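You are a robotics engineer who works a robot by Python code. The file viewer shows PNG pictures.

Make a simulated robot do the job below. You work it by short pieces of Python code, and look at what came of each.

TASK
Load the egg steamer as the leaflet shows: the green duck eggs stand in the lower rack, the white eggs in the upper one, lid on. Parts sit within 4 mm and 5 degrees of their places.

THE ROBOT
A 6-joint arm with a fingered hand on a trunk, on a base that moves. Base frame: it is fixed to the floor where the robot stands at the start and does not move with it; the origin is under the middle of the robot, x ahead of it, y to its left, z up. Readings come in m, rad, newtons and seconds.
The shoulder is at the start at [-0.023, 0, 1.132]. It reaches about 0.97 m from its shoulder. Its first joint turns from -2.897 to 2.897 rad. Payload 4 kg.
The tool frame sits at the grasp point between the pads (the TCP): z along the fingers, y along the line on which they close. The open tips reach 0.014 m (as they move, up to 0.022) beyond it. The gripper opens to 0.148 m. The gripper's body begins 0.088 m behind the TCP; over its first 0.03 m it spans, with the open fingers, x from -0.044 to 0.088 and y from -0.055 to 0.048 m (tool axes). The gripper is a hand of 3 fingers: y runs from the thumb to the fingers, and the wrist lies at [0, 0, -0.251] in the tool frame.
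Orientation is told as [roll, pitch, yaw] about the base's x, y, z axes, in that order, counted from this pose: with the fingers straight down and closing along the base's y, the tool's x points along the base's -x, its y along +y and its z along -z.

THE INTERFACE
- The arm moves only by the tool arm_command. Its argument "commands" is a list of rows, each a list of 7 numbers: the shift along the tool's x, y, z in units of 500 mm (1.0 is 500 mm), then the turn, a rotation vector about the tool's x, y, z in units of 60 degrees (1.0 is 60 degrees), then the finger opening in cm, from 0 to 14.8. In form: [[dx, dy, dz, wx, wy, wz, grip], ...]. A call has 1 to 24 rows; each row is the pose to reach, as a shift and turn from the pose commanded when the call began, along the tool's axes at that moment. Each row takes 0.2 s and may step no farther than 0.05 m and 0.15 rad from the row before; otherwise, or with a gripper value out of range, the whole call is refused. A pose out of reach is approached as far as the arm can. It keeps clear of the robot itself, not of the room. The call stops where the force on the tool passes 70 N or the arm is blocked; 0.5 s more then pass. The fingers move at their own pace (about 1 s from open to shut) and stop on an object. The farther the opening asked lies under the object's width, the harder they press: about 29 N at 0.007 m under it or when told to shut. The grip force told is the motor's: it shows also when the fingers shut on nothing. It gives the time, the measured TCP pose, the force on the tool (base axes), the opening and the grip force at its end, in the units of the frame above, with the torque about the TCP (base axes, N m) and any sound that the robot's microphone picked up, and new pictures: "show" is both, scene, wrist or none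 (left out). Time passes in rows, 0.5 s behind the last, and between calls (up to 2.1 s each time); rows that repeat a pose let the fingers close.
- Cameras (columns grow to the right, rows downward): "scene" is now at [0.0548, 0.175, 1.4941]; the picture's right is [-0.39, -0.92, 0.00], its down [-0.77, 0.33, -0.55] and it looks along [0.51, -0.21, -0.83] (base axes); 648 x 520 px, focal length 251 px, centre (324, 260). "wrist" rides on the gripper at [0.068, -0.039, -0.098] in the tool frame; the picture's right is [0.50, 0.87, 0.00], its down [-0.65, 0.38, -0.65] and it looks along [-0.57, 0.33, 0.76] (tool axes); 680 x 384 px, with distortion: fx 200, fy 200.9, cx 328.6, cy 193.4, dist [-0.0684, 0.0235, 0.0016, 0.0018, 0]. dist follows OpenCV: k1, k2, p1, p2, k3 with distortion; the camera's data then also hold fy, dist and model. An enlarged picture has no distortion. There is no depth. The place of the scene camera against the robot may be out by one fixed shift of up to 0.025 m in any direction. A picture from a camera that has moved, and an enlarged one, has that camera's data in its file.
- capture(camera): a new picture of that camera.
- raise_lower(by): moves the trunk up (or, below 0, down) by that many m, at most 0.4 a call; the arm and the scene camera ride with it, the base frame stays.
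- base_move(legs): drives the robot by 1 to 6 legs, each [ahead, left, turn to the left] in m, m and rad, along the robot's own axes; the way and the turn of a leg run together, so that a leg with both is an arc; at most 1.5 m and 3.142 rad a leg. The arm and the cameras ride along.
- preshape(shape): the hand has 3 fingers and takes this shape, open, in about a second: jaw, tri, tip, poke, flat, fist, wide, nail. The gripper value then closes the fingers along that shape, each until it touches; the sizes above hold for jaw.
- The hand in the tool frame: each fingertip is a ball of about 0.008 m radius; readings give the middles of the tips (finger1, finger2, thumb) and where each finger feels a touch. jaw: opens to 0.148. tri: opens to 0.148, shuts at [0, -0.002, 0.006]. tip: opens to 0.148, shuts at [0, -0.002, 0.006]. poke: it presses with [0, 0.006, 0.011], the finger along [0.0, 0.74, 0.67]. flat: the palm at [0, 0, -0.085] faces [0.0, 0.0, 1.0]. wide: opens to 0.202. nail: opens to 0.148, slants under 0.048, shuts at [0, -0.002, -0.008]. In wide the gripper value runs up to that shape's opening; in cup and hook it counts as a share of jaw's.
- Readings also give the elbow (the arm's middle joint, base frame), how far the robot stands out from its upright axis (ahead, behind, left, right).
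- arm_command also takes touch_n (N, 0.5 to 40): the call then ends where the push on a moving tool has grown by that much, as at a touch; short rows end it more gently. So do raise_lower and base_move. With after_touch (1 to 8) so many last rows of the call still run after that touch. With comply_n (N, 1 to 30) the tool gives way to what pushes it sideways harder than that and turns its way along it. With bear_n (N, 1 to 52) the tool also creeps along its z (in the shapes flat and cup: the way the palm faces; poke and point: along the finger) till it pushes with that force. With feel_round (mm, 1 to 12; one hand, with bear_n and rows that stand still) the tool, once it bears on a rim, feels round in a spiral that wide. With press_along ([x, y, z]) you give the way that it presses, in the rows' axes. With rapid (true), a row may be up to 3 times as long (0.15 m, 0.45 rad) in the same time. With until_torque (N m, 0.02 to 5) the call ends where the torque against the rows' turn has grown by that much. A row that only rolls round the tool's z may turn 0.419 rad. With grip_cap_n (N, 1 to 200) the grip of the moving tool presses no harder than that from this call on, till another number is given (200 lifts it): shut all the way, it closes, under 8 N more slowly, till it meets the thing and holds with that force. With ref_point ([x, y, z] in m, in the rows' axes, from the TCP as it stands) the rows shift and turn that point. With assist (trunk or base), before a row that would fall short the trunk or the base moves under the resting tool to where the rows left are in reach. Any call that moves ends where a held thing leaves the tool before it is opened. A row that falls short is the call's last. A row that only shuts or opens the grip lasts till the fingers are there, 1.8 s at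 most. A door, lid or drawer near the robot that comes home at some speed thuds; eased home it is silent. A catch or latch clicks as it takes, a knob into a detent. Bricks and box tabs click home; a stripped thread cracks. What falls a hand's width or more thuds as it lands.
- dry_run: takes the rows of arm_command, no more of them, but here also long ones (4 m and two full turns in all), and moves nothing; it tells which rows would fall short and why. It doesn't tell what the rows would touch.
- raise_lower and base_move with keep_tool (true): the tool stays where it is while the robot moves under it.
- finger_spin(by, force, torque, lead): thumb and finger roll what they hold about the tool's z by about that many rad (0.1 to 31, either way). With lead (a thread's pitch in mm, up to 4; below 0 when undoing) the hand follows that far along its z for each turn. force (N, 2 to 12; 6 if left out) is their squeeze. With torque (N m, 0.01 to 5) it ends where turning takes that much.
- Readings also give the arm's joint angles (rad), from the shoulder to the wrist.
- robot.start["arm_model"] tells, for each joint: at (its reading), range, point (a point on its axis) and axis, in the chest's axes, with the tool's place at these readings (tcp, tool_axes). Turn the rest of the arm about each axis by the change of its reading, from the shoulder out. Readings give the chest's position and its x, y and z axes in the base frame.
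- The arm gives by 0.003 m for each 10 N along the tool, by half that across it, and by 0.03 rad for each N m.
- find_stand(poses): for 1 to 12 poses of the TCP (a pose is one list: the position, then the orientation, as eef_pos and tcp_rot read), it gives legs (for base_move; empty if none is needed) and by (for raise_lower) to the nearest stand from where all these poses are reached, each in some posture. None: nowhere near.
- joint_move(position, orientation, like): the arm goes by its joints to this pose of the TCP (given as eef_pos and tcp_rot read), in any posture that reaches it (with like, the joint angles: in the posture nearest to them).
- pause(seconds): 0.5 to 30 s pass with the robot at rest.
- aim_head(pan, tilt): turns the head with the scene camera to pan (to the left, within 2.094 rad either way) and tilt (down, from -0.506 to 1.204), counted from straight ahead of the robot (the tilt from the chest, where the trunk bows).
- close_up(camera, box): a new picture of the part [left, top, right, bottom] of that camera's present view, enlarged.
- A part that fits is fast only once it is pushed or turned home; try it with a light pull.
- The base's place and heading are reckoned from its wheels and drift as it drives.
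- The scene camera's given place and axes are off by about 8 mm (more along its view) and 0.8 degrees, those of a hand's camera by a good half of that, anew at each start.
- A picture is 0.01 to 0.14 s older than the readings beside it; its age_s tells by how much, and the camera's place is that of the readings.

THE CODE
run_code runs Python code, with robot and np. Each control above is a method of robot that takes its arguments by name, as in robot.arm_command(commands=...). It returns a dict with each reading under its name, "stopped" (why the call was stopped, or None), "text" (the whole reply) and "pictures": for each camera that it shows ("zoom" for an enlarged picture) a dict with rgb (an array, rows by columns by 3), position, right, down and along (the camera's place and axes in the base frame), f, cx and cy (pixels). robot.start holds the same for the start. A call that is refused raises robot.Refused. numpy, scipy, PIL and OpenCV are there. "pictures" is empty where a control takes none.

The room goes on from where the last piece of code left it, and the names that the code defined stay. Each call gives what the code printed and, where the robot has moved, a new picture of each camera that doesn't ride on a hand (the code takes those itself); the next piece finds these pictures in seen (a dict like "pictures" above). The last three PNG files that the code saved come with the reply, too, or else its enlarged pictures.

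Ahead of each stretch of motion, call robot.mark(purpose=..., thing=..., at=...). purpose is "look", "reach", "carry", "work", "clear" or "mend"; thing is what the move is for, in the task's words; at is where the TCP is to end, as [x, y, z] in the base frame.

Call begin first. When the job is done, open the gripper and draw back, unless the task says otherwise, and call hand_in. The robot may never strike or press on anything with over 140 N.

Request:
begin()

```text
The code runs in /workdir/runs/start0.
t: 0.0
eef_pos: [0.2878, -0.2977, 1.1737]
tcp_rot: [0.0, -0.001, 0.0]
force: [0.4, 0.0, 0.2]
torque: [0.03, -0.02, 0.0]
opening: 0.1477
gripper_force: 0.1
shape: jaw
fingertips: [[0.0712, 0.0408, 0.0057], [-0.0707, 0.0408, 0.0062], [0.0, -0.0823, 0.0065]]
joint angles: [0.833, 0.054, 0.0, 1.747, 0.098, 1.257, -2.429]
elbow: [0.0624, -0.0428, 1.4953]
trunk travel left (down, up): [-0.28, 0.036]
robot x, y, heading: [0.0007, 0.0011, 0.002]
stands out: [0.371, 0.274, 0.353, 0.389]
chest position: [-0.051, 0.0004, 1.1349]
chest axes: [[0.992, 0.0, -0.126], [0.0, 1.0, 0.0], [0.126, 0.0, 0.992]]
head pan, tilt: [-0.4, 0.988]
at 0 s; pictures: scene
```

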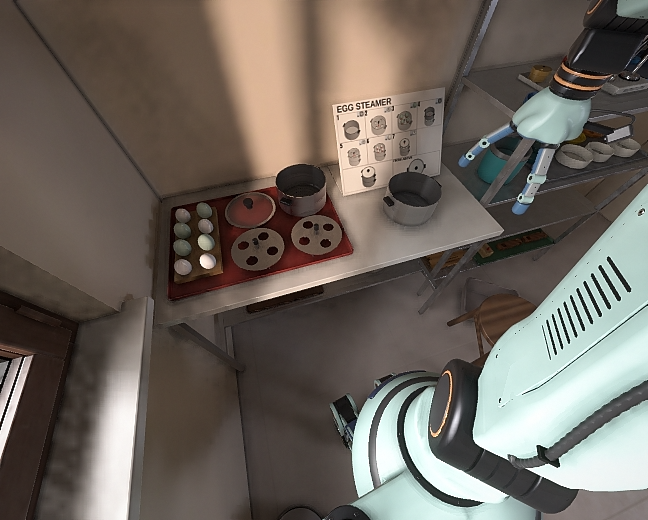

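```python
from PIL import Image
import json
print({k:v for k,v in robot.start.items() if k not in('pictures','text')})
p=robot.start['pictures']['scene']
print({k:v for k,v in p.items() if k!='rgb'})
def sv(p,name):
    Image.fromarray(np.asarray(p['rgb']).astype(np.uint8)).save(name)
r=robot.close_up(camera='scene',box=[325,80,455,200]); z=r['pictures']['zoom']; sv(z,'leaf.png'); print({k:v for k,v in z.items() if k!='rgb'}, z['rgb'].shape)
r=robot.close_up(camera='scene',box=[160,150,360,310]); z=r['pictures']['zoom']; sv(z,'tray.png')
r=robot.close_up(camera='scene',box=[360,150,470,240]); z=r['pictures']['zoom']; sv(z,'pot.png')
```

```text
{'stopped': None, 't': 0.0, 'eef_pos': [0.2878, -0.2977, 1.1737], 'tcp_rot': [0.0, -0.001, 0.0], 'force': [0.4, 0.0, 0.2], 'torque': [0.03, -0.02, 0.0], 'opening': 0.1477, 'gripper_force': 0.1, 'shape': 'jaw', 'fingertips': [[0.0712, 0.0408, 0.0057], [-0.0707, 0.0408, 0.0062], [0.0, -0.0823, 0.0065]], 'joint angles': [0.833, 0.054, 0.0, 1.747, 0.098, 1.257, -2.429], 'elbow': [0.0624, -0.0428, 1.4953], 'trunk travel left (down, up)': [-0.28, 0.036], 'robot x, y, heading': [0.0007, 0.0011, 0.002], 'stands out': [0.371, 0.274, 0.353, 0.389], 'chest position': [-0.051, 0.0004, 1.1349], 'chest axes': [[0.992, 0.0, -0.126], [0.0, 1.0, 0.0], [0.126, 0.0, 0.992]], 'head pan, tilt': [-0.4, 0.988], 'arm_model': {'at': [0.83235, 0.05323, 0.0, 1.74742, 0.09844, 1.25664, -2.42985], 'range': [[-2.86234, 2.86234], [-1.46608, 2.05949], [0.0, 0.0], [0.03491, 2.56563], [-2.86234, 2.86234], [-2.00713, 2.00713], [-3.00197, 3.00197]], 'point': [[0.03, 0.0, -0.1675], [0.03, 0.0, 0.0], [0.034, -0.0044, 0.1122], [0.069, -0.0428, 0.3718], [0.1473, -0.1289, 0.3837], [0.3013, -0.2981, 0.3301], [0.3102, -0.2981, 0.2606]], 'axis': [[0.0, 0.0, -1.0], [0.7395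, 0.6731, 0.0], [0.0, 0.0, 0.0], [0.7395, 0.6731, 0.0], [0.6554, -0.7201, -0.228], [0.751, 0.6533, 0.0957], [0.1264, -0.0001, -0.992]], 'slides': [False, False, False, False, False, False, False], 'tcp': [0.333, -0.2981, 0.0814], 'tool_axes': [[-0.992, -0.0002, -0.1264], [-0.0002, 1.0, -0.0001], [0.1264, -0.0001, -0.992]]}}
{'position': array([0.0548, 0.175 , 1.4941]), 'right': array([-0.3896, -0.921 ,  0.    ]), 'down': array([-0.7686,  0.3251, -0.5509]), 'along': array([ 0.5074, -0.2146, -0.8346]), 'f': 251.1, 'cx': 324.0, 'cy': 260.0, 'age_s': 0.031}
{'position': array([0.0548, 0.175 , 1.4941]), 'right': array([-0.3896, -0.921 ,  0.    ]), 'down': array([-0.7686,  0.3251, -0.5509]), 'along': array([ 0.5074, -0.2146, -0.8346]), 'f': 1088.3, 'cx': 38.0, 'cy': 780.0, 'age_s': 0.031} (520, 648, 3)
at 0 s; pictures: leaf.png, tray.png, pot.png
```

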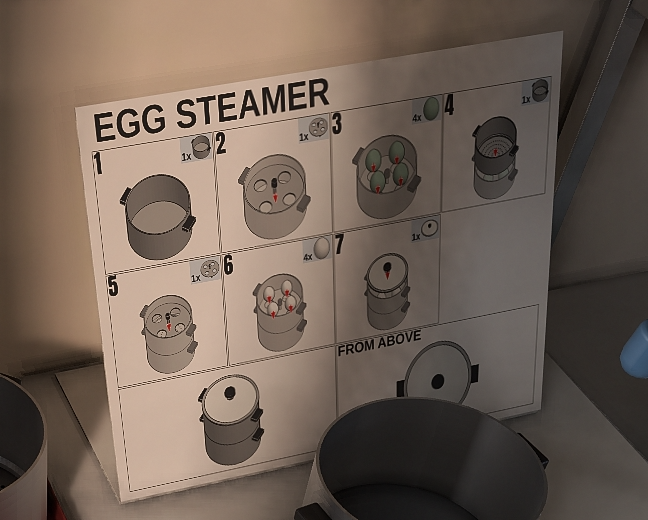

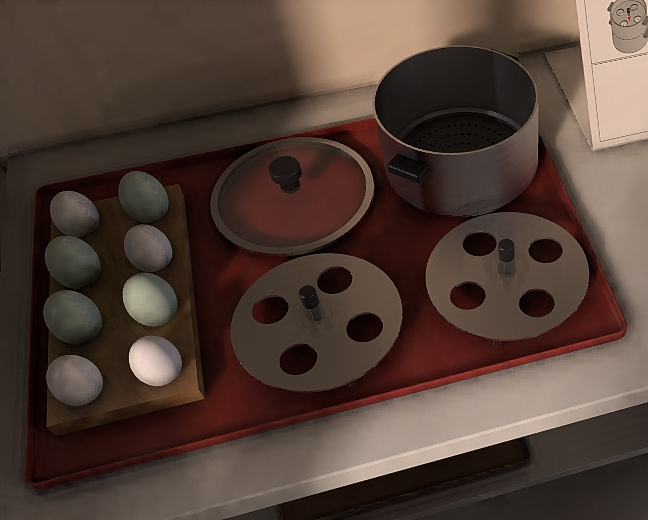

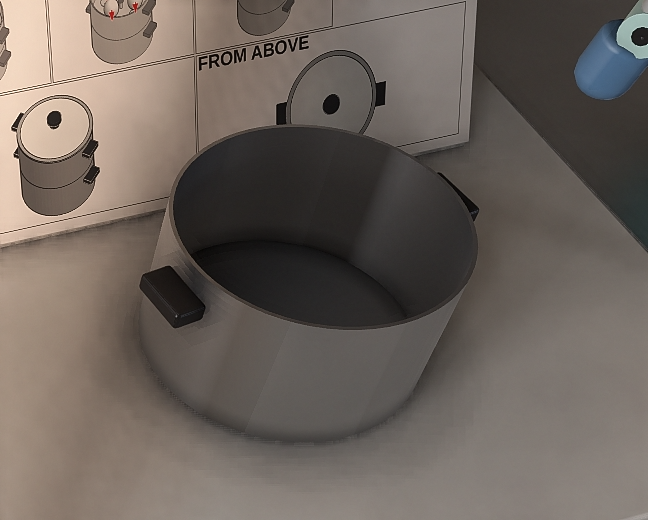

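```python
def zoom(box,name=None,cam='scene',up=1):
    r=robot.close_up(camera=cam,box=box); z=r['pictures']['zoom']
    if name:
        im=Image.fromarray(np.asarray(z['rgb']).astype(np.uint8))
        if up!=1: im=im.resize((int(im.width*up),int(im.height*up)),Image.LANCZOS)
        im.save(name)
    return z
zoom([335,105,395,150],'a.png',up=1.8)
zoom([385,95,445,143],'b.png',up=1.8)
zoom([338,130,428,195],'c.png',up=1.8)
```

```text
at 0 s; pictures: a.png, b.png, c.png
```

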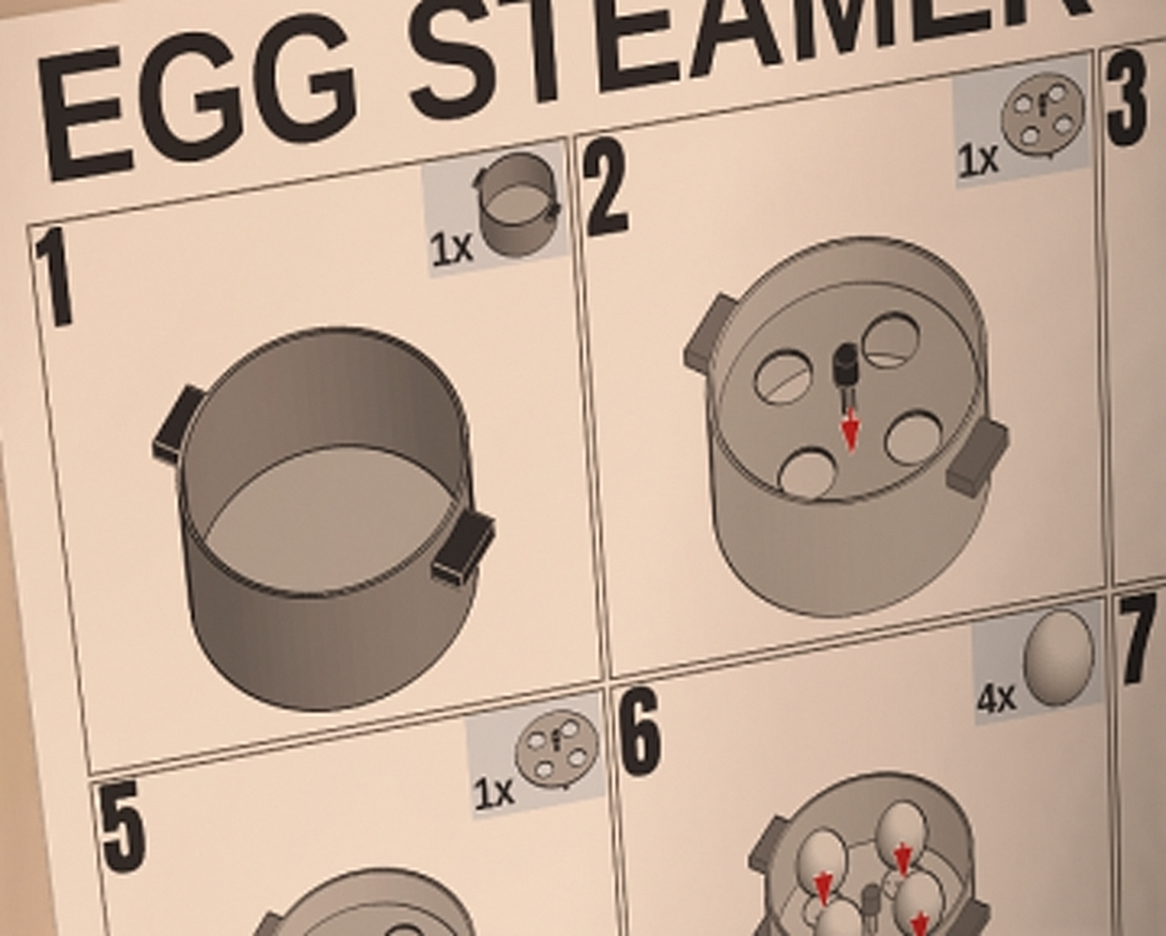

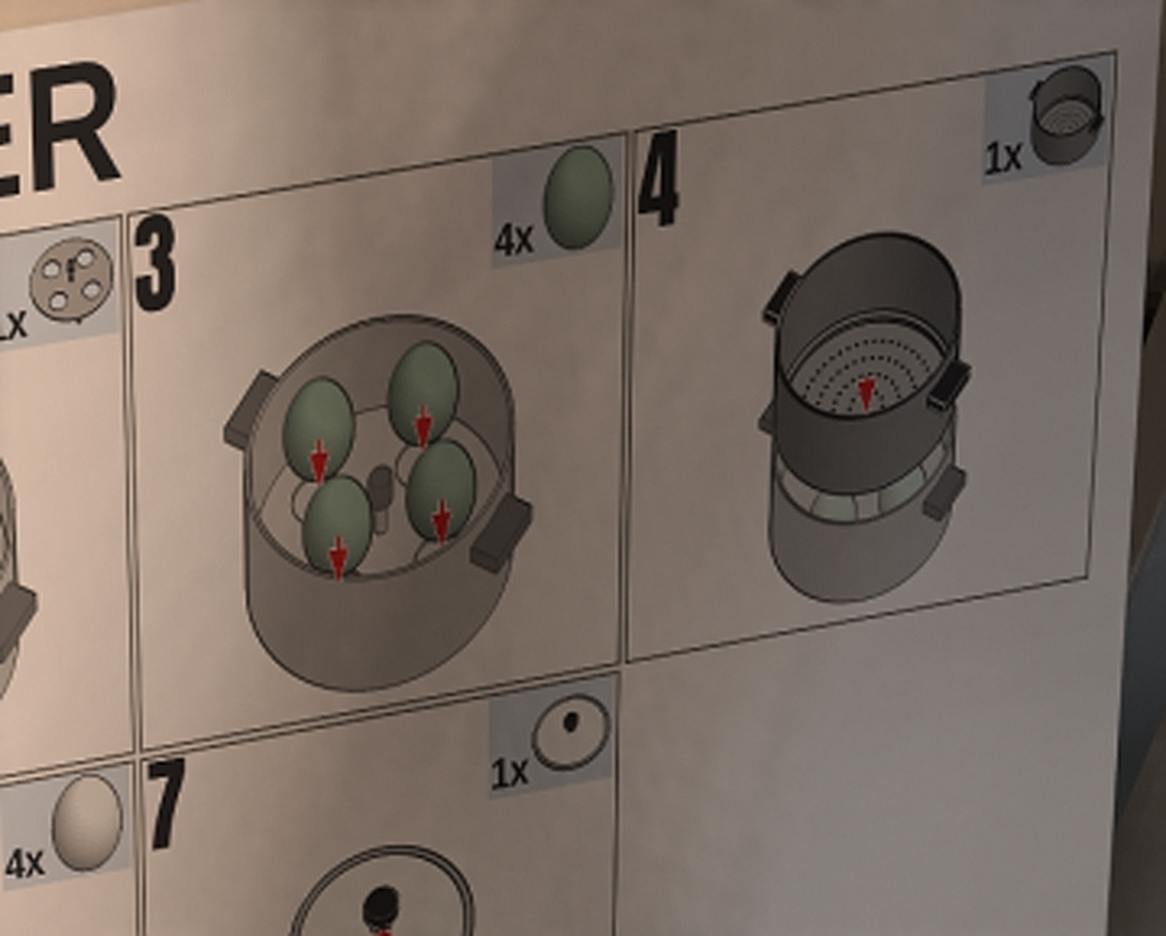

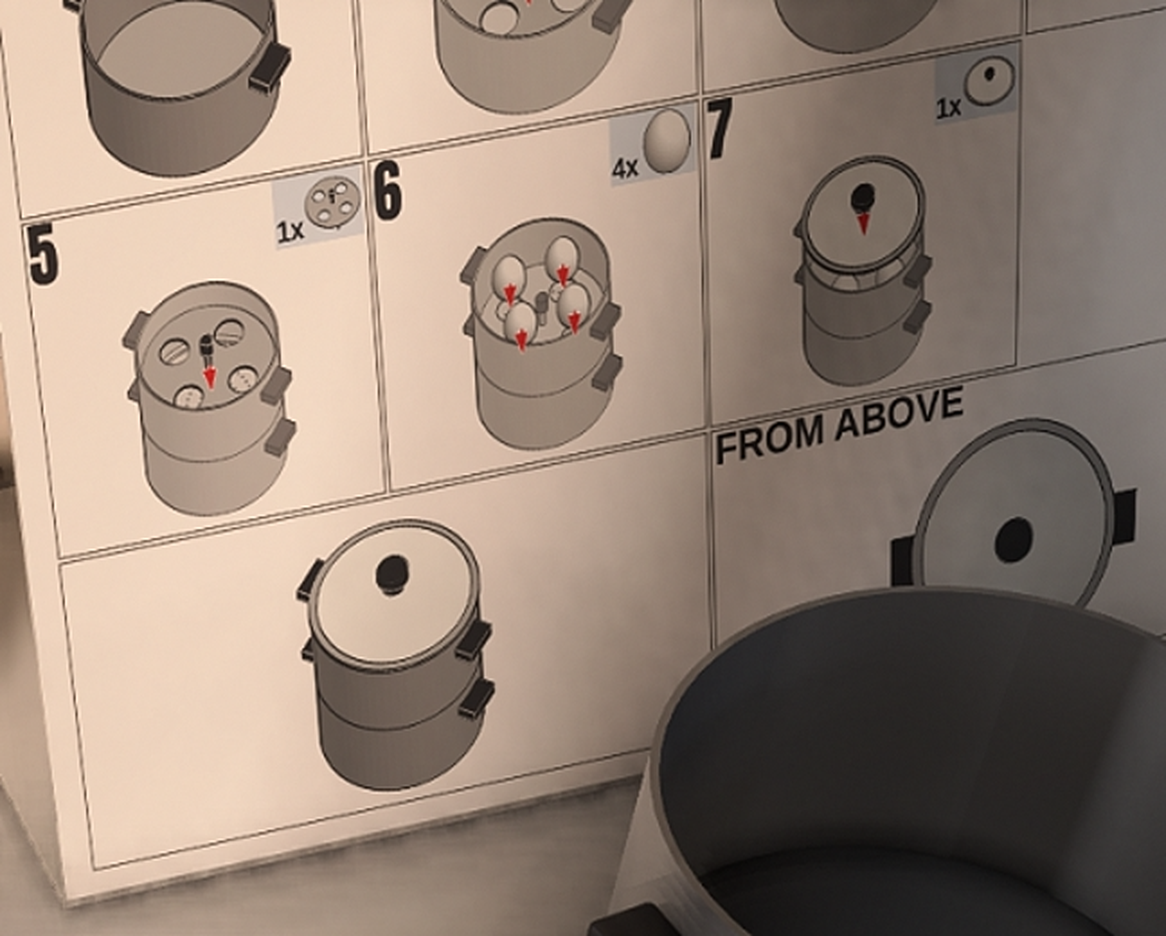

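```python
r=robot.capture(camera='wrist'); w0=r['pictures']['wrist']; print({k:v for k,v in w0.items() if k!='rgb'})
Image.fromarray(w0['rgb']).resize((1360,768),Image.LANCZOS).save('a.png')
zr=zoom([222,205,352,285],'b.png',up=1.8)
zt=zoom([262,150,342,225],'c.png',up=1.8)
```

```text
{'position': array([ 0.2211, -0.3368,  1.2705]), 'right': array([-5.001e-01,  8.660e-01, -8.000e-04]), 'down': array([0.6549, 0.3787, 0.654 ]), 'along': array([ 0.5666,  0.3265, -0.7565]), 'f': 200.0, 'cx': 328.6, 'cy': 193.4, 'fy': 200.9, 'dist': array([-0.0684,  0.0235,  0.0016,  0.0018,  0.    ]), 'model': 'radial', 'age_s': 0.027}
at 0 s; pictures: a.png, b.png, c.png
```

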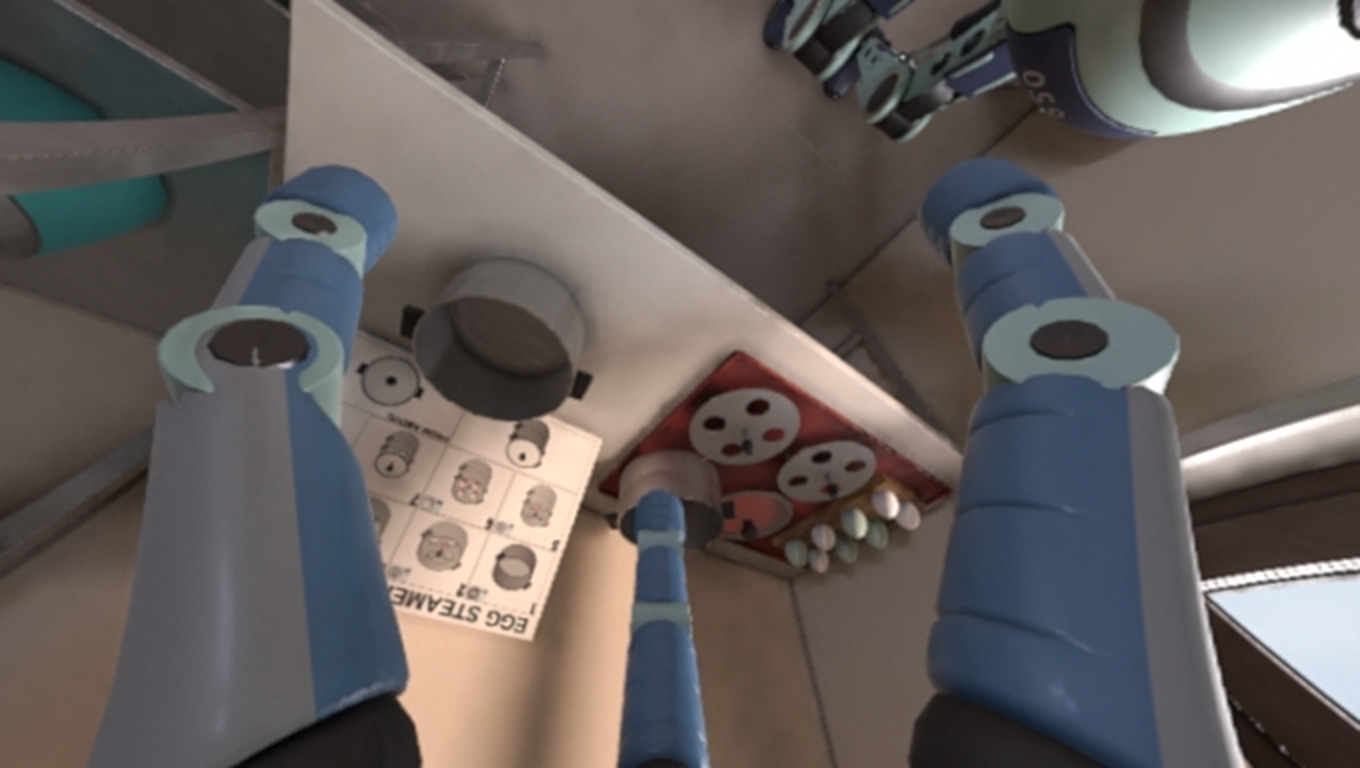

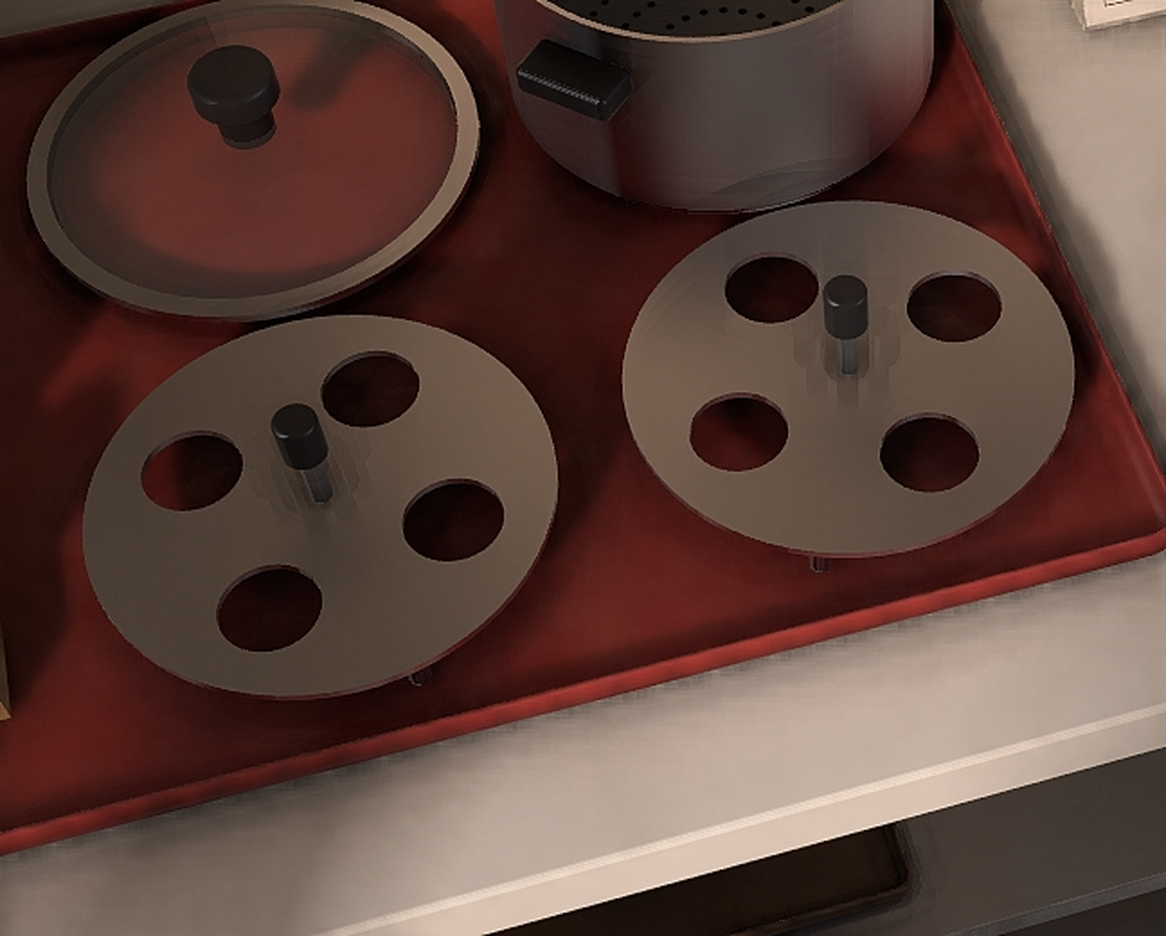

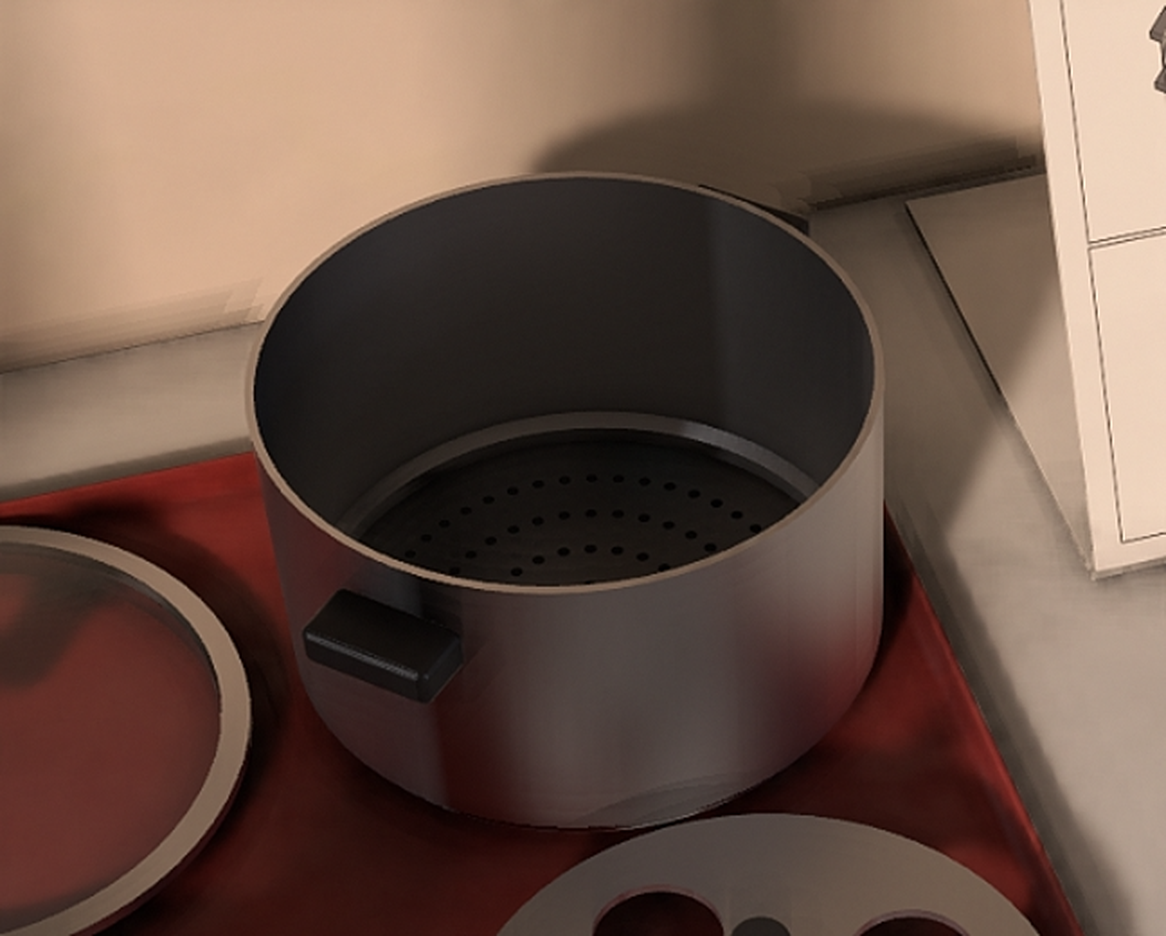

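```python
wz1=zoom([190,115,310,220],'a.png',cam='wrist',up=2); print({k:v for k,v in wz1.items() if k!='rgb'},wz1['rgb'].shape)
wz2=zoom([295,170,480,295],'b.png',cam='wrist',up=2); print({k:v for k,v in wz2.items() if k!='rgb'})
sz1=zoom([372,160,452,232],'c.png',up=2)
```

```text
{'position': array([ 0.2211, -0.3368,  1.2705]), 'right': array([-5.001e-01,  8.660e-01, -8.000e-04]), 'down': array([0.6549, 0.3787, 0.654 ]), 'along': array([ 0.5666,  0.3265, -0.7565]), 'f': 708.2, 'cx': 629.0, 'cy': 288.6, 'age_s': 0.027} (385, 680, 3)
{'position': array([ 0.2211, -0.3368,  1.2705]), 'right': array([-5.001e-01,  8.660e-01, -8.000e-04]), 'down': array([0.6549, 0.3787, 0.654 ]), 'along': array([ 0.5666,  0.3265, -0.7565]), 'f': 596.1, 'cx': 156.8, 'cy': 72.3, 'age_s': 0.027}
at 0 s; pictures: a.png, b.png, c.png
```

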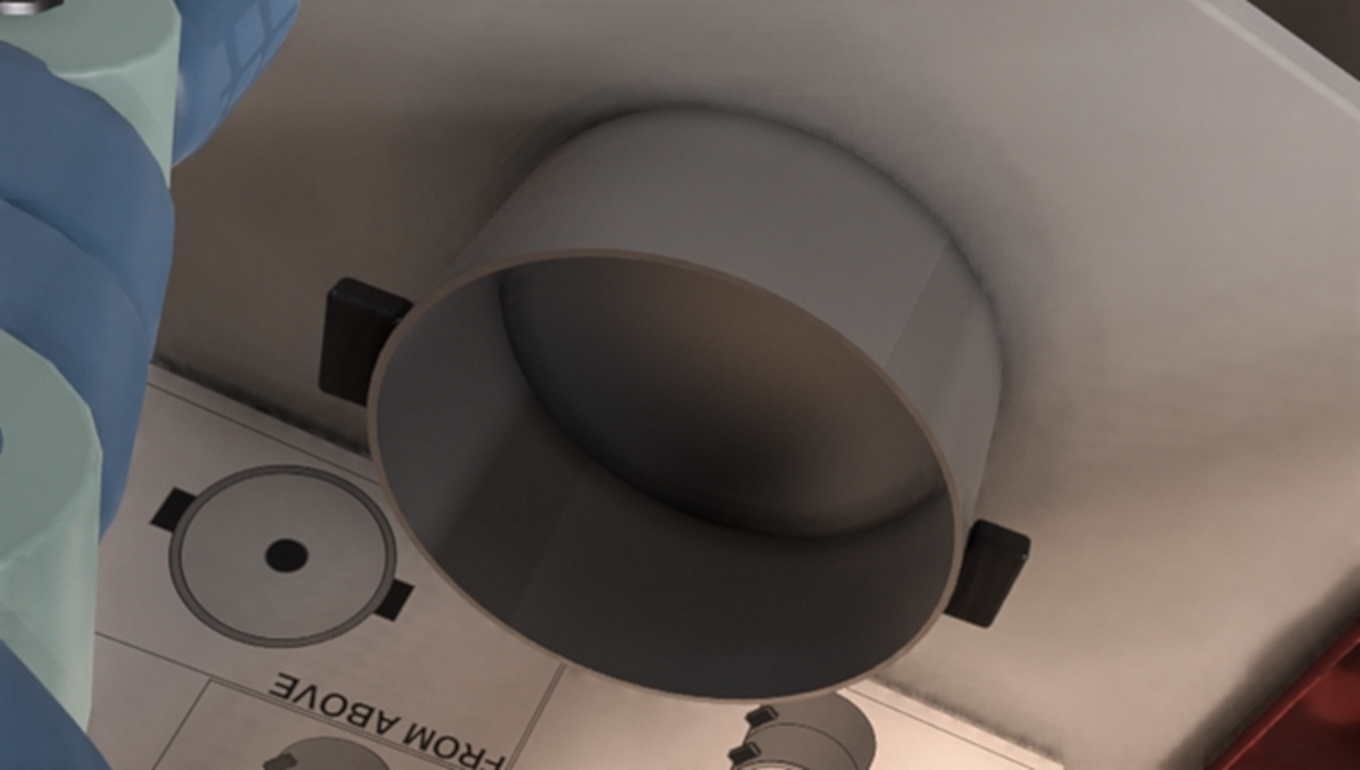

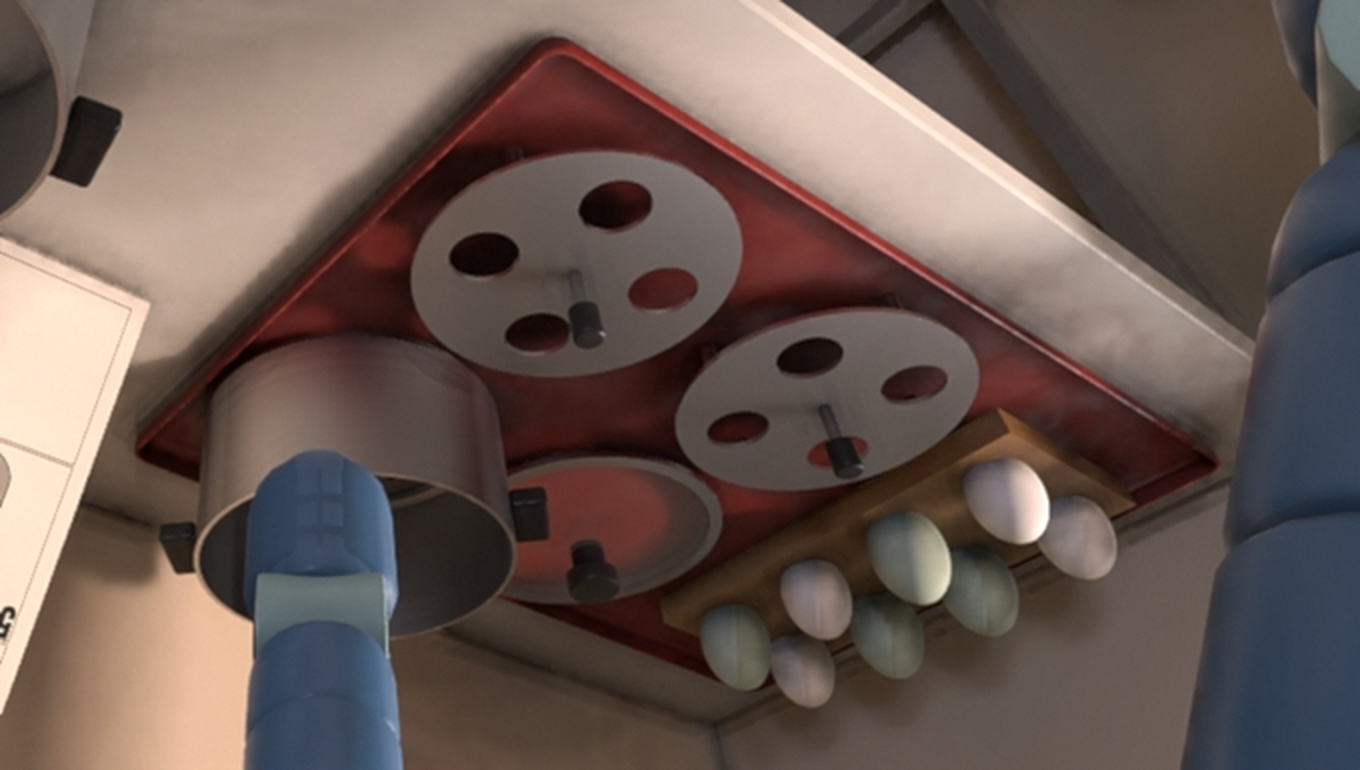

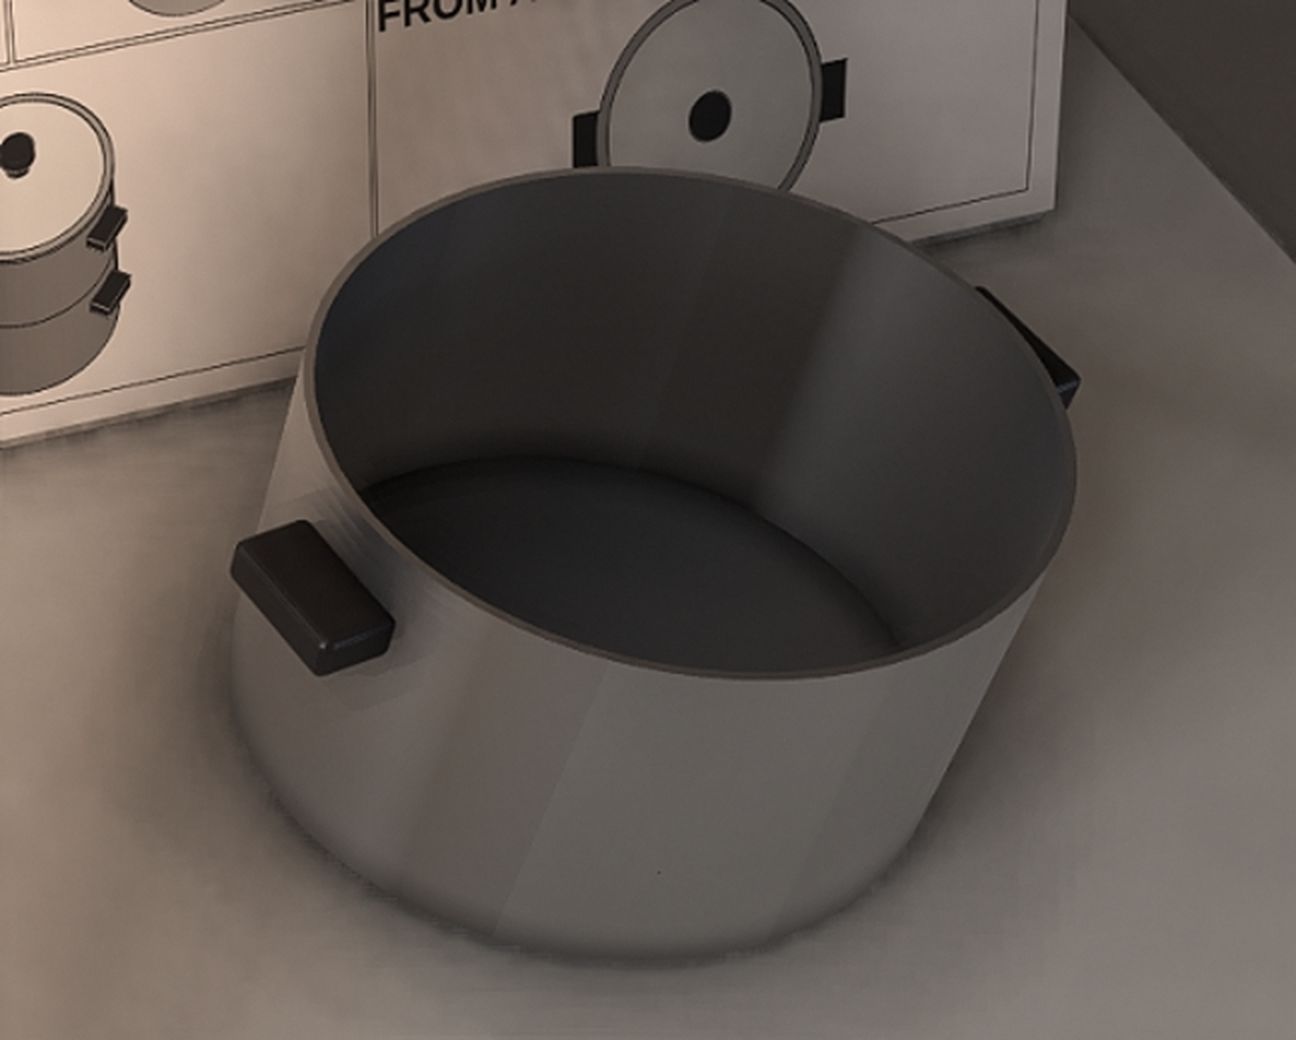

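```python
import cv2
from scipy.spatial.transform import Rotation as Rot
from scipy.optimize import least_squares
np.set_printoptions(precision=4,suppress=True,linewidth=150)
def camR(p):
    R=np.array([p['right'],p['down'],p['along']],float).T
    U,_,Vt=np.linalg.svd(R); return U@Vt
def ray(p,u,v,up=1):
    u/=up; v/=up
    if 'dist' in p:
        K=np.array([[p['f'],0,p['cx']],[0,p['fy'],p['cy']],[0,0,1]])
        x,y=cv2.undistortPointsIter(np.array([[[u,v]]],float),K,np.array(p['dist'],float),None,None,(3,50,1e-10))[0,0]
    else: x,y=(u-p['cx'])/p['f'],(v-p['cy'])/p['f']
    d=camR(p)@np.array([x,y,1]); return np.array(p['position'],float),d/np.linalg.norm(d)
def onz(p,u,v,z,up=1):
    o,d=ray(p,u,v,up); return o+d*(z-o[2])/d[2]
def tri(rs):
    A=np.zeros((3,3));b=np.zeros(3)
    for o,d in rs:
        M=np.eye(3)-np.outer(d,d);A+=M;b+=M@o
    X=np.linalg.solve(A,b)
    return X,[float(np.round(np.linalg.norm(np.cross(X-o,d)),4)) for o,d in rs]
def proj(p,X):
    X=np.atleast_2d(X); c=(X-np.array(p['position']))@camR(p)
    x=c[:,0]/c[:,2];y=c[:,1]/c[:,2]
    if 'dist' in p:
        k1,k2,p1,p2,k3=p['dist'];r2=x*x+y*y;g=1+k1*r2+k2*r2*r2
        x,y=x*g+2*p1*x*y+p2*(r2+2*x*x), y*g+p1*(r2+2*y*y)+2*p2*x*y
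        return np.c_[x*p['f']+p['cx'],y*p['fy']+p['cy']]
    return np.c_[x*p['f']+p['cx'],y*p['f']+p['cy']]
pairs={'R1 holeA':((929,452),(615,204)),'R1 holeB':((954,307),(484,254)),'R1 holeC':((771,289),(538,333)),'R1 holeD':((739,432),(663,289)),
'R1 top':((845,290),(589,338)),'R1 base':((849,371),(575,274)),
'R2 holeA':((453,520),(810,356)),'R2 holeB':((371,389),(738,427)),'R2 holeD':((269,608),(915,383)),'R2 top':((295,420),(850,469)),'lid top':((232,71),(596,587))}
for k,(a,b) in pairs.items():
    print(k,tri([ray(zr,*a,1.8),ray(wz2,*b,2)]))
for k,(a,b) in {'h1a':((322,648),(1027,541)),'h1b':((236,545),(988,627)),'knob on leaflet':((710,116),(286,555)),'h2':((1078,381),(330,291))}.items():
    print(k,tri([ray(sz1,*a,2),ray(wz1,*b,2)]))
```

```text
R1 holeA (array([ 0.4921, -0.0165,  0.8615]), [0.0032, 0.0032])
R1 holeB (array([ 0.5504, -0.051 ,  0.8617]), [0.0027, 0.0027])
R1 holeC (array([0.5846, 0.0079, 0.8621]), [0.0026, 0.0026])
R1 holeD (array([0.5258, 0.0421, 0.8624]), [0.0031, 0.0031])
R1 top (array([ 0.5385, -0.0042,  0.9042]), [0.0027, 0.0027])
R1 base (array([ 0.5378, -0.0041,  0.8625]), [0.0019, 0.0019])
R2 holeA (array([0.5276, 0.1459, 0.8626]), [0.0036, 0.0036])
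R2 holeB (array([0.5942, 0.1566, 0.8629]), [0.0036, 0.0036])
R2 holeD (array([0.5159, 0.2127, 0.8629]), [0.004, 0.004])
R2 top (array([0.5548, 0.1844, 0.9047]), [0.0039, 0.0039])
lid top (array([0.7405, 0.1651, 0.8896]), [0.0043, 0.0043])
h1a (array([ 0.5209, -0.2543,  0.9093]), [0.0037, 0.0037])
h1b (array([ 0.5569, -0.2515,  0.9131]), [0.0015, 0.0015])
knob on leaflet (array([ 0.6803, -0.4765,  0.8802]), [0.0006, 0.0006])
h2 (array([ 0.5286, -0.4647,  0.9132]), [0.0007, 0.0007])
at 0 s; pictures: none, as the robot has not moved
```

```python
def circ(c,r,n=200,a0=0,a1=2*np.pi):
    t=np.linspace(a0,a1,n); return np.c_[c[0]+r*np.cos(t),c[1]+r*np.sin(t),np.full(n,c[2])]
def fit_circ_z(p,pts,z,up):
    P=np.array([onz(p,u,v,z,up) for u,v in pts])
    f=lambda x: np.hypot(P[:,0]-x[0],P[:,1]-x[1])-x[2]
    s=least_squares(f,[*P[:,:2].mean(0),0.08]); return s.x,np.abs(s.fun).max()
potS=[(305,370),(340,272),(450,192),(620,165),(800,193),(960,275),(1060,395),(1077,470),(1040,575),(930,652),(770,682),(600,660),(450,595),(345,490)]
potW=[(367,420),(400,322),(490,263),(600,248),(740,278),(880,365),(950,470),(962,540),(930,630),(850,685),(740,704),(600,680),(480,612),(400,520)]
for z in (0.91,0.92,0.93,0.94):
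    print(z,fit_circ_z(sz1,potS,z,2),fit_circ_z(wz1,potW,z,2))
potSb=[(232,690),(270,795),(360,885),(500,945),(640,965),(780,942),(880,880)]
potWb=[(560,147),(620,113),(700,103),(800,125),(900,190),(980,285),(1003,370)]
for z in (0.82,0.83,0.84):
    print('b',z,fit_circ_z(sz1,potSb,z,2),fit_circ_z(wz1,potWb,z,2))
tierS=[(245,400),(275,300),(400,208),(580,171),(740,198),(850,280),(885,375),(850,470),(730,558),(550,595),(400,572),(290,500)]
tierW=[(194,560),(215,518),(420,478),(480,503),(516,555),(495,598),(420,632),(230,608)]
for z in (0.93,0.94,0.95):
    print('t',z,fit_circ_z(zt,tierS,z,1.8),fit_circ_z(wz2,tierW,z,2))
zh=zoom([450,40,620,225],'a.png',up=2)
zoom([165,195,235,290],'b.png',up=2);
```

```text
0.91 (array([ 0.5605, -0.3769,  0.0904]), np.float64(0.0010749410329517761)) (array([ 0.559 , -0.3591,  0.0918]), np.float64(0.0008924754102951349))
0.92 (array([ 0.5518, -0.3674,  0.0888]), np.float64(0.0010565376596780307)) (array([ 0.5496, -0.3585,  0.0893]), np.float64(0.000867718810663276))
0.93 (array([ 0.5432, -0.358 ,  0.0873]), np.float64(0.0010381342865532772)) (array([ 0.5402, -0.3579,  0.0867]), np.float64(0.0008429622108996337))
0.94 (array([ 0.5345, -0.3485,  0.0857]), np.float64(0.0010197309132446014)) (array([ 0.5309, -0.3573,  0.0842]), np.float64(0.0008182056112037428))
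b 0.82 (array([ 0.5543, -0.3707,  0.0879]), np.float64(0.0009680782562758727)) (array([ 0.5543, -0.3598,  0.0909]), np.float64(0.0017210318171890643))
b 0.83 (array([ 0.5469, -0.3626,  0.0866]), np.float64(0.0009537172083862872)) (array([ 0.5469, -0.3593,  0.0889]), np.float64(0.0016828291133508533))
b 0.84 (array([ 0.5394, -0.3545,  0.0853]), np.float64(0.000939356160510052)) (array([ 0.5395, -0.3588,  0.0869]), np.float64(0.0016446264105853953))
t 0.93 (array([ 0.7311, -0.0243,  0.0875]), np.float64(0.0008107674363715678)) (array([ 0.7246, -0.0201,  0.0862]), np.float64(0.0011971889262549773))
t 0.94 (array([ 0.7191, -0.0208,  0.086 ]), np.float64(0.0007963946757932883)) (array([ 0.7098, -0.0294,  0.0837]), np.float64(0.0011620291926213028))
t 0.95 (array([ 0.7071, -0.0172,  0.0844]), np.float64(0.0007820219146633112)) (array([ 0.6951, -0.0387,  0.0812]), np.float64(0.0011268694584176397))
at 0 s; pictures: a.png, b.png
```

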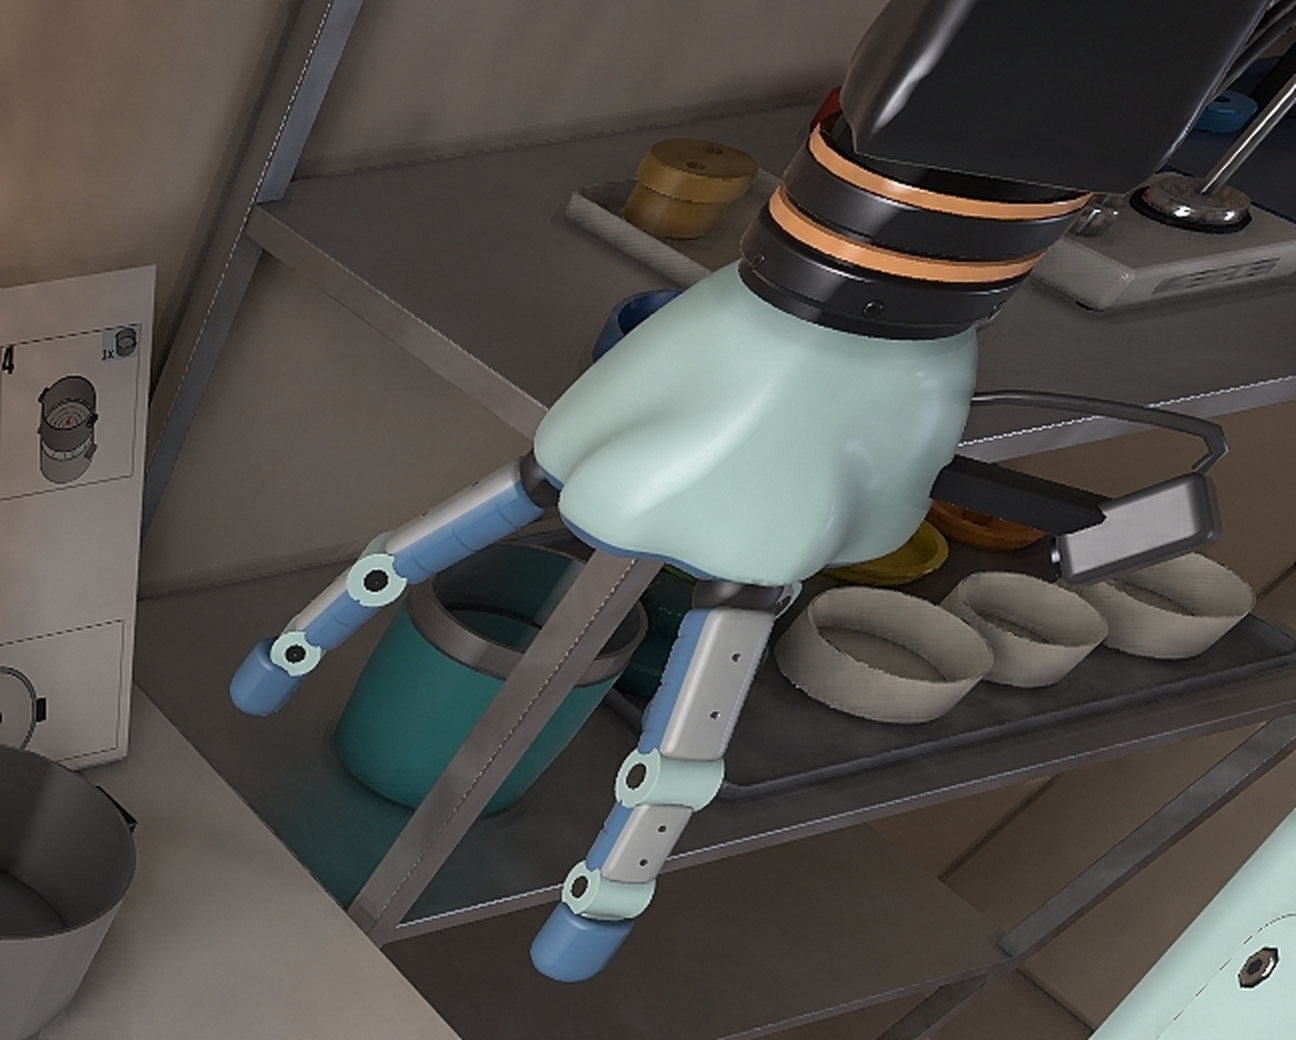

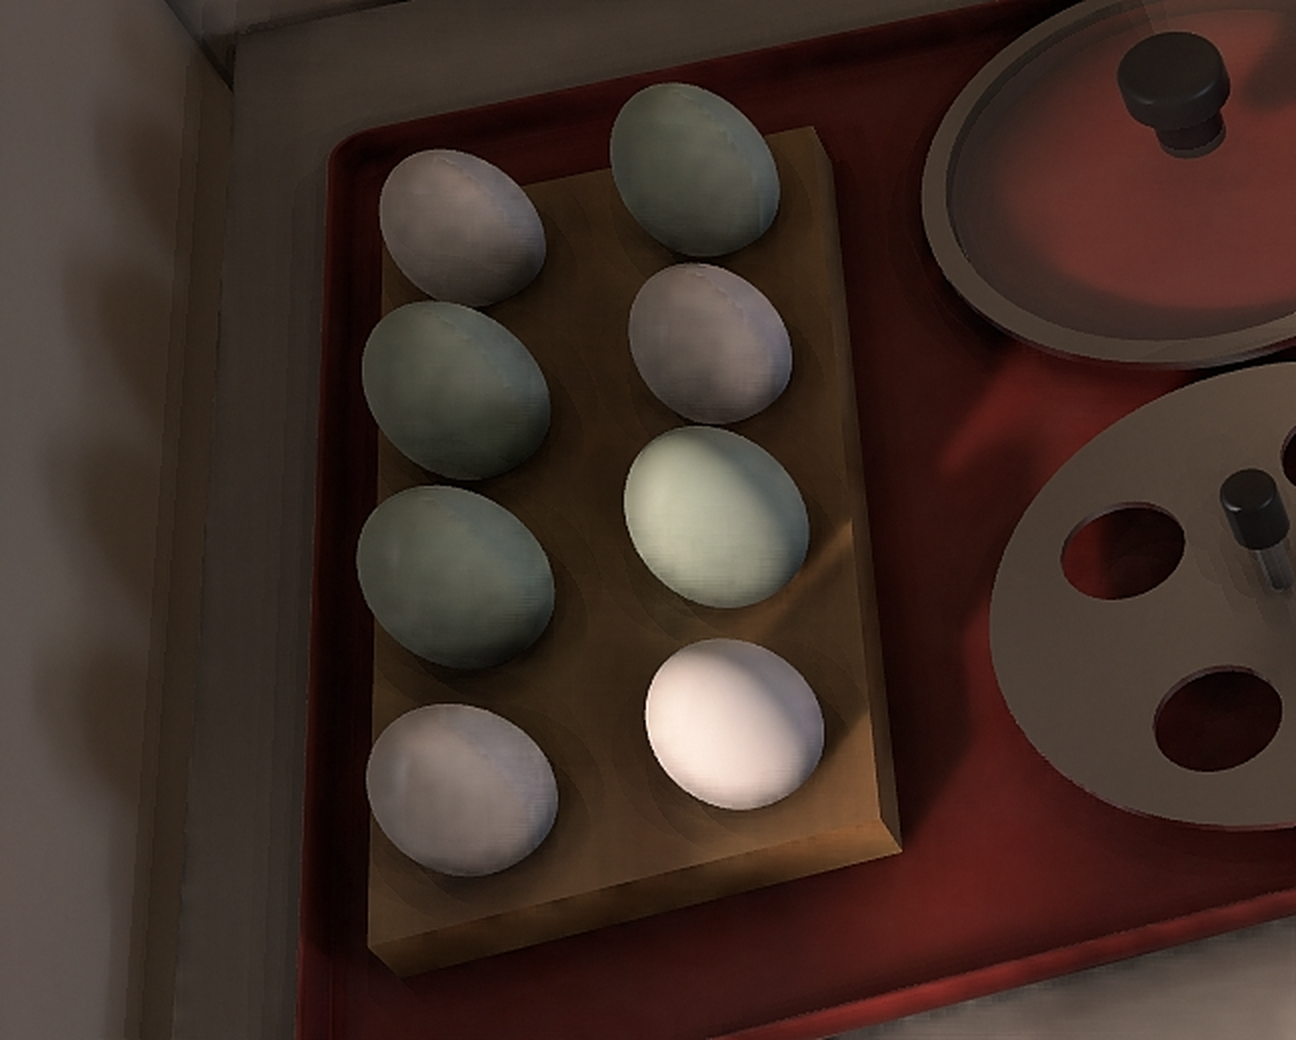

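```python
ze=zoom([165,195,235,290])
eggs={'W_nr':((735,724),(1006,501)),'W_nl':((462,789),(1077,537)),'G_2r':((716,517),(909,558)),'G_2l':((455,577),(980,590)),
'W_3r':((710,343),(815,599)),'G_3l':((456,390),(887,635)),'G_4r':((695,169),(735,647)),'W_4l':((462,227),(803,671))}
for k,(a,b) in eggs.items(): print(k,tri([ray(ze,*a,2),ray(wz2,*b,2)]))
print('board',tri([ray(ze,882,820,2),ray(wz2,1008,430,2)]),tri([ray(ze,901,851,2),ray(wz2,999,409,2)]))
S0=robot.start['pictures']['scene']
for n,(u,v) in {'tbl back-left':(160,199),'tbl front-left':(157,325),'tbl front-right':(503,231),'back right':(441,163),'back':(320,167),'leaf bl':(343,196),'leaf br':(440,174)}.items(): print(n,onz(S0,u,v,0.835))
print('leaf top l',tri([ray(S0,332.5,104.6),ray(w0,531,641,2)]))
def R_of(rpy):
    R0=np.diag([-1.,1,-1]); return Rot.from_euler('xyz',rpy).as_matrix()@R0
def rpy_of(R):
    return Rot.from_matrix(R@np.diag([-1.,1,-1])).as_euler('xyz')
for yaw in (0,0.5,1.0,-0.5,-1.0):
    print(yaw,robot.find_stand(poses=[[0.54,-0.358,0.87,0,0,yaw],[0.54,-0.358,1.1,0,0,yaw],[0.73,0.40,0.88,0,0,yaw],[0.73,0.40,1.0,0,0,yaw],[0.73,-0.02,0.9,0,0,yaw],[0.73,-0.02,1.06,0,0,yaw],[0.52,0.40,0.88,0,0,yaw]])['text'])
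```

```text
W_nr (array([0.5581, 0.332 , 0.8738]), [0.0027, 0.0027])
W_nl (array([0.5628, 0.401 , 0.8753]), [0.0036, 0.0036])
G_2r (array([0.6276, 0.3251, 0.8781]), [0.0027, 0.0027])
G_2l (array([0.6321, 0.3942, 0.8792]), [0.0036, 0.0036])
W_3r (array([0.6981, 0.318 , 0.8742]), [0.0026, 0.0026])
G_3l (array([0.7028, 0.3872, 0.8794]), [0.0028, 0.0028])
G_4r (array([0.7671, 0.3106, 0.8789]), [0.0024, 0.0024])
W_4l (array([0.7717, 0.3797, 0.8773]), [0.0024, 0.0024])
board (array([0.525 , 0.3048, 0.8548]), [0.0038, 0.0038]) (array([0.5238, 0.3047, 0.8406]), [0.0037, 0.0037])
tbl back-left [0.947  0.4646 0.835 ]
tbl front-left [0.4376 0.5002 0.835 ]
tbl front-right [ 0.327  -0.6019  0.835 ]
back right [ 0.715  -0.6406  0.835 ]
back [ 0.8892 -0.1599  0.835 ]
leaf bl [ 0.6946 -0.1736  0.835 ]
leaf br [ 0.6576 -0.5918  0.835 ]
leaf top l (array([ 0.8328, -0.1834,  1.0967]), [0.0013, 0.0013])
0 legs: [[0.3, 0.075, 0.0]]
by: 0.0
0.5 legs: [[0.225, 0.0, 0.0]]
by: 0.0
1.0 legs: [[0.3, 0.075, 0.0]]
by: 0.0
-0.5 legs: [[0.3, 0.075, 0.0]]
by: 0.0
-1.0 legs: [[0.3, 0.075, 0.0]]
by: 0.0
at 0 s; pictures: scene, 016_zoom.png
```

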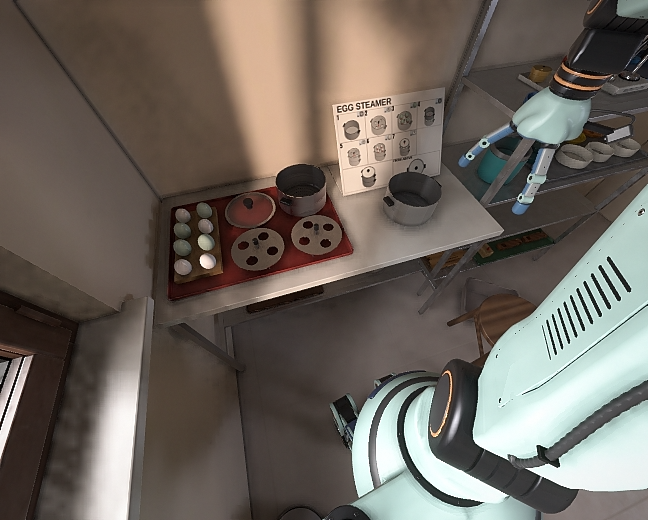

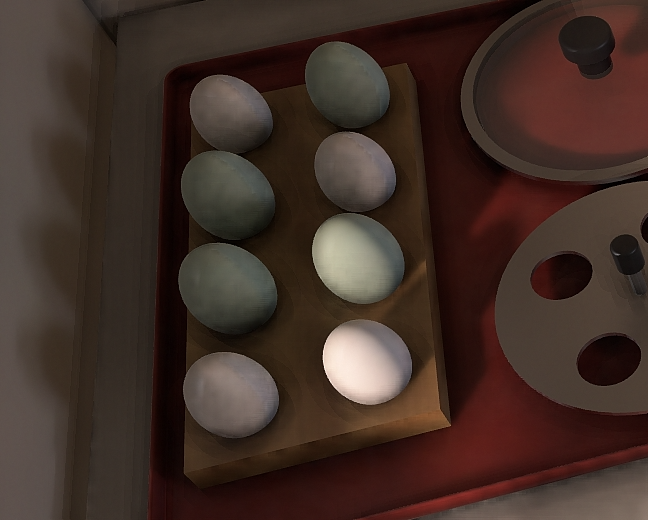

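```python
zu=zoom([150,230,560,470],'a.png',up=2)
zw=zoom([150,0,680,200],'b.png',cam='wrist',up=2)
```

```text
at 0 s; pictures: a.png, b.png
```

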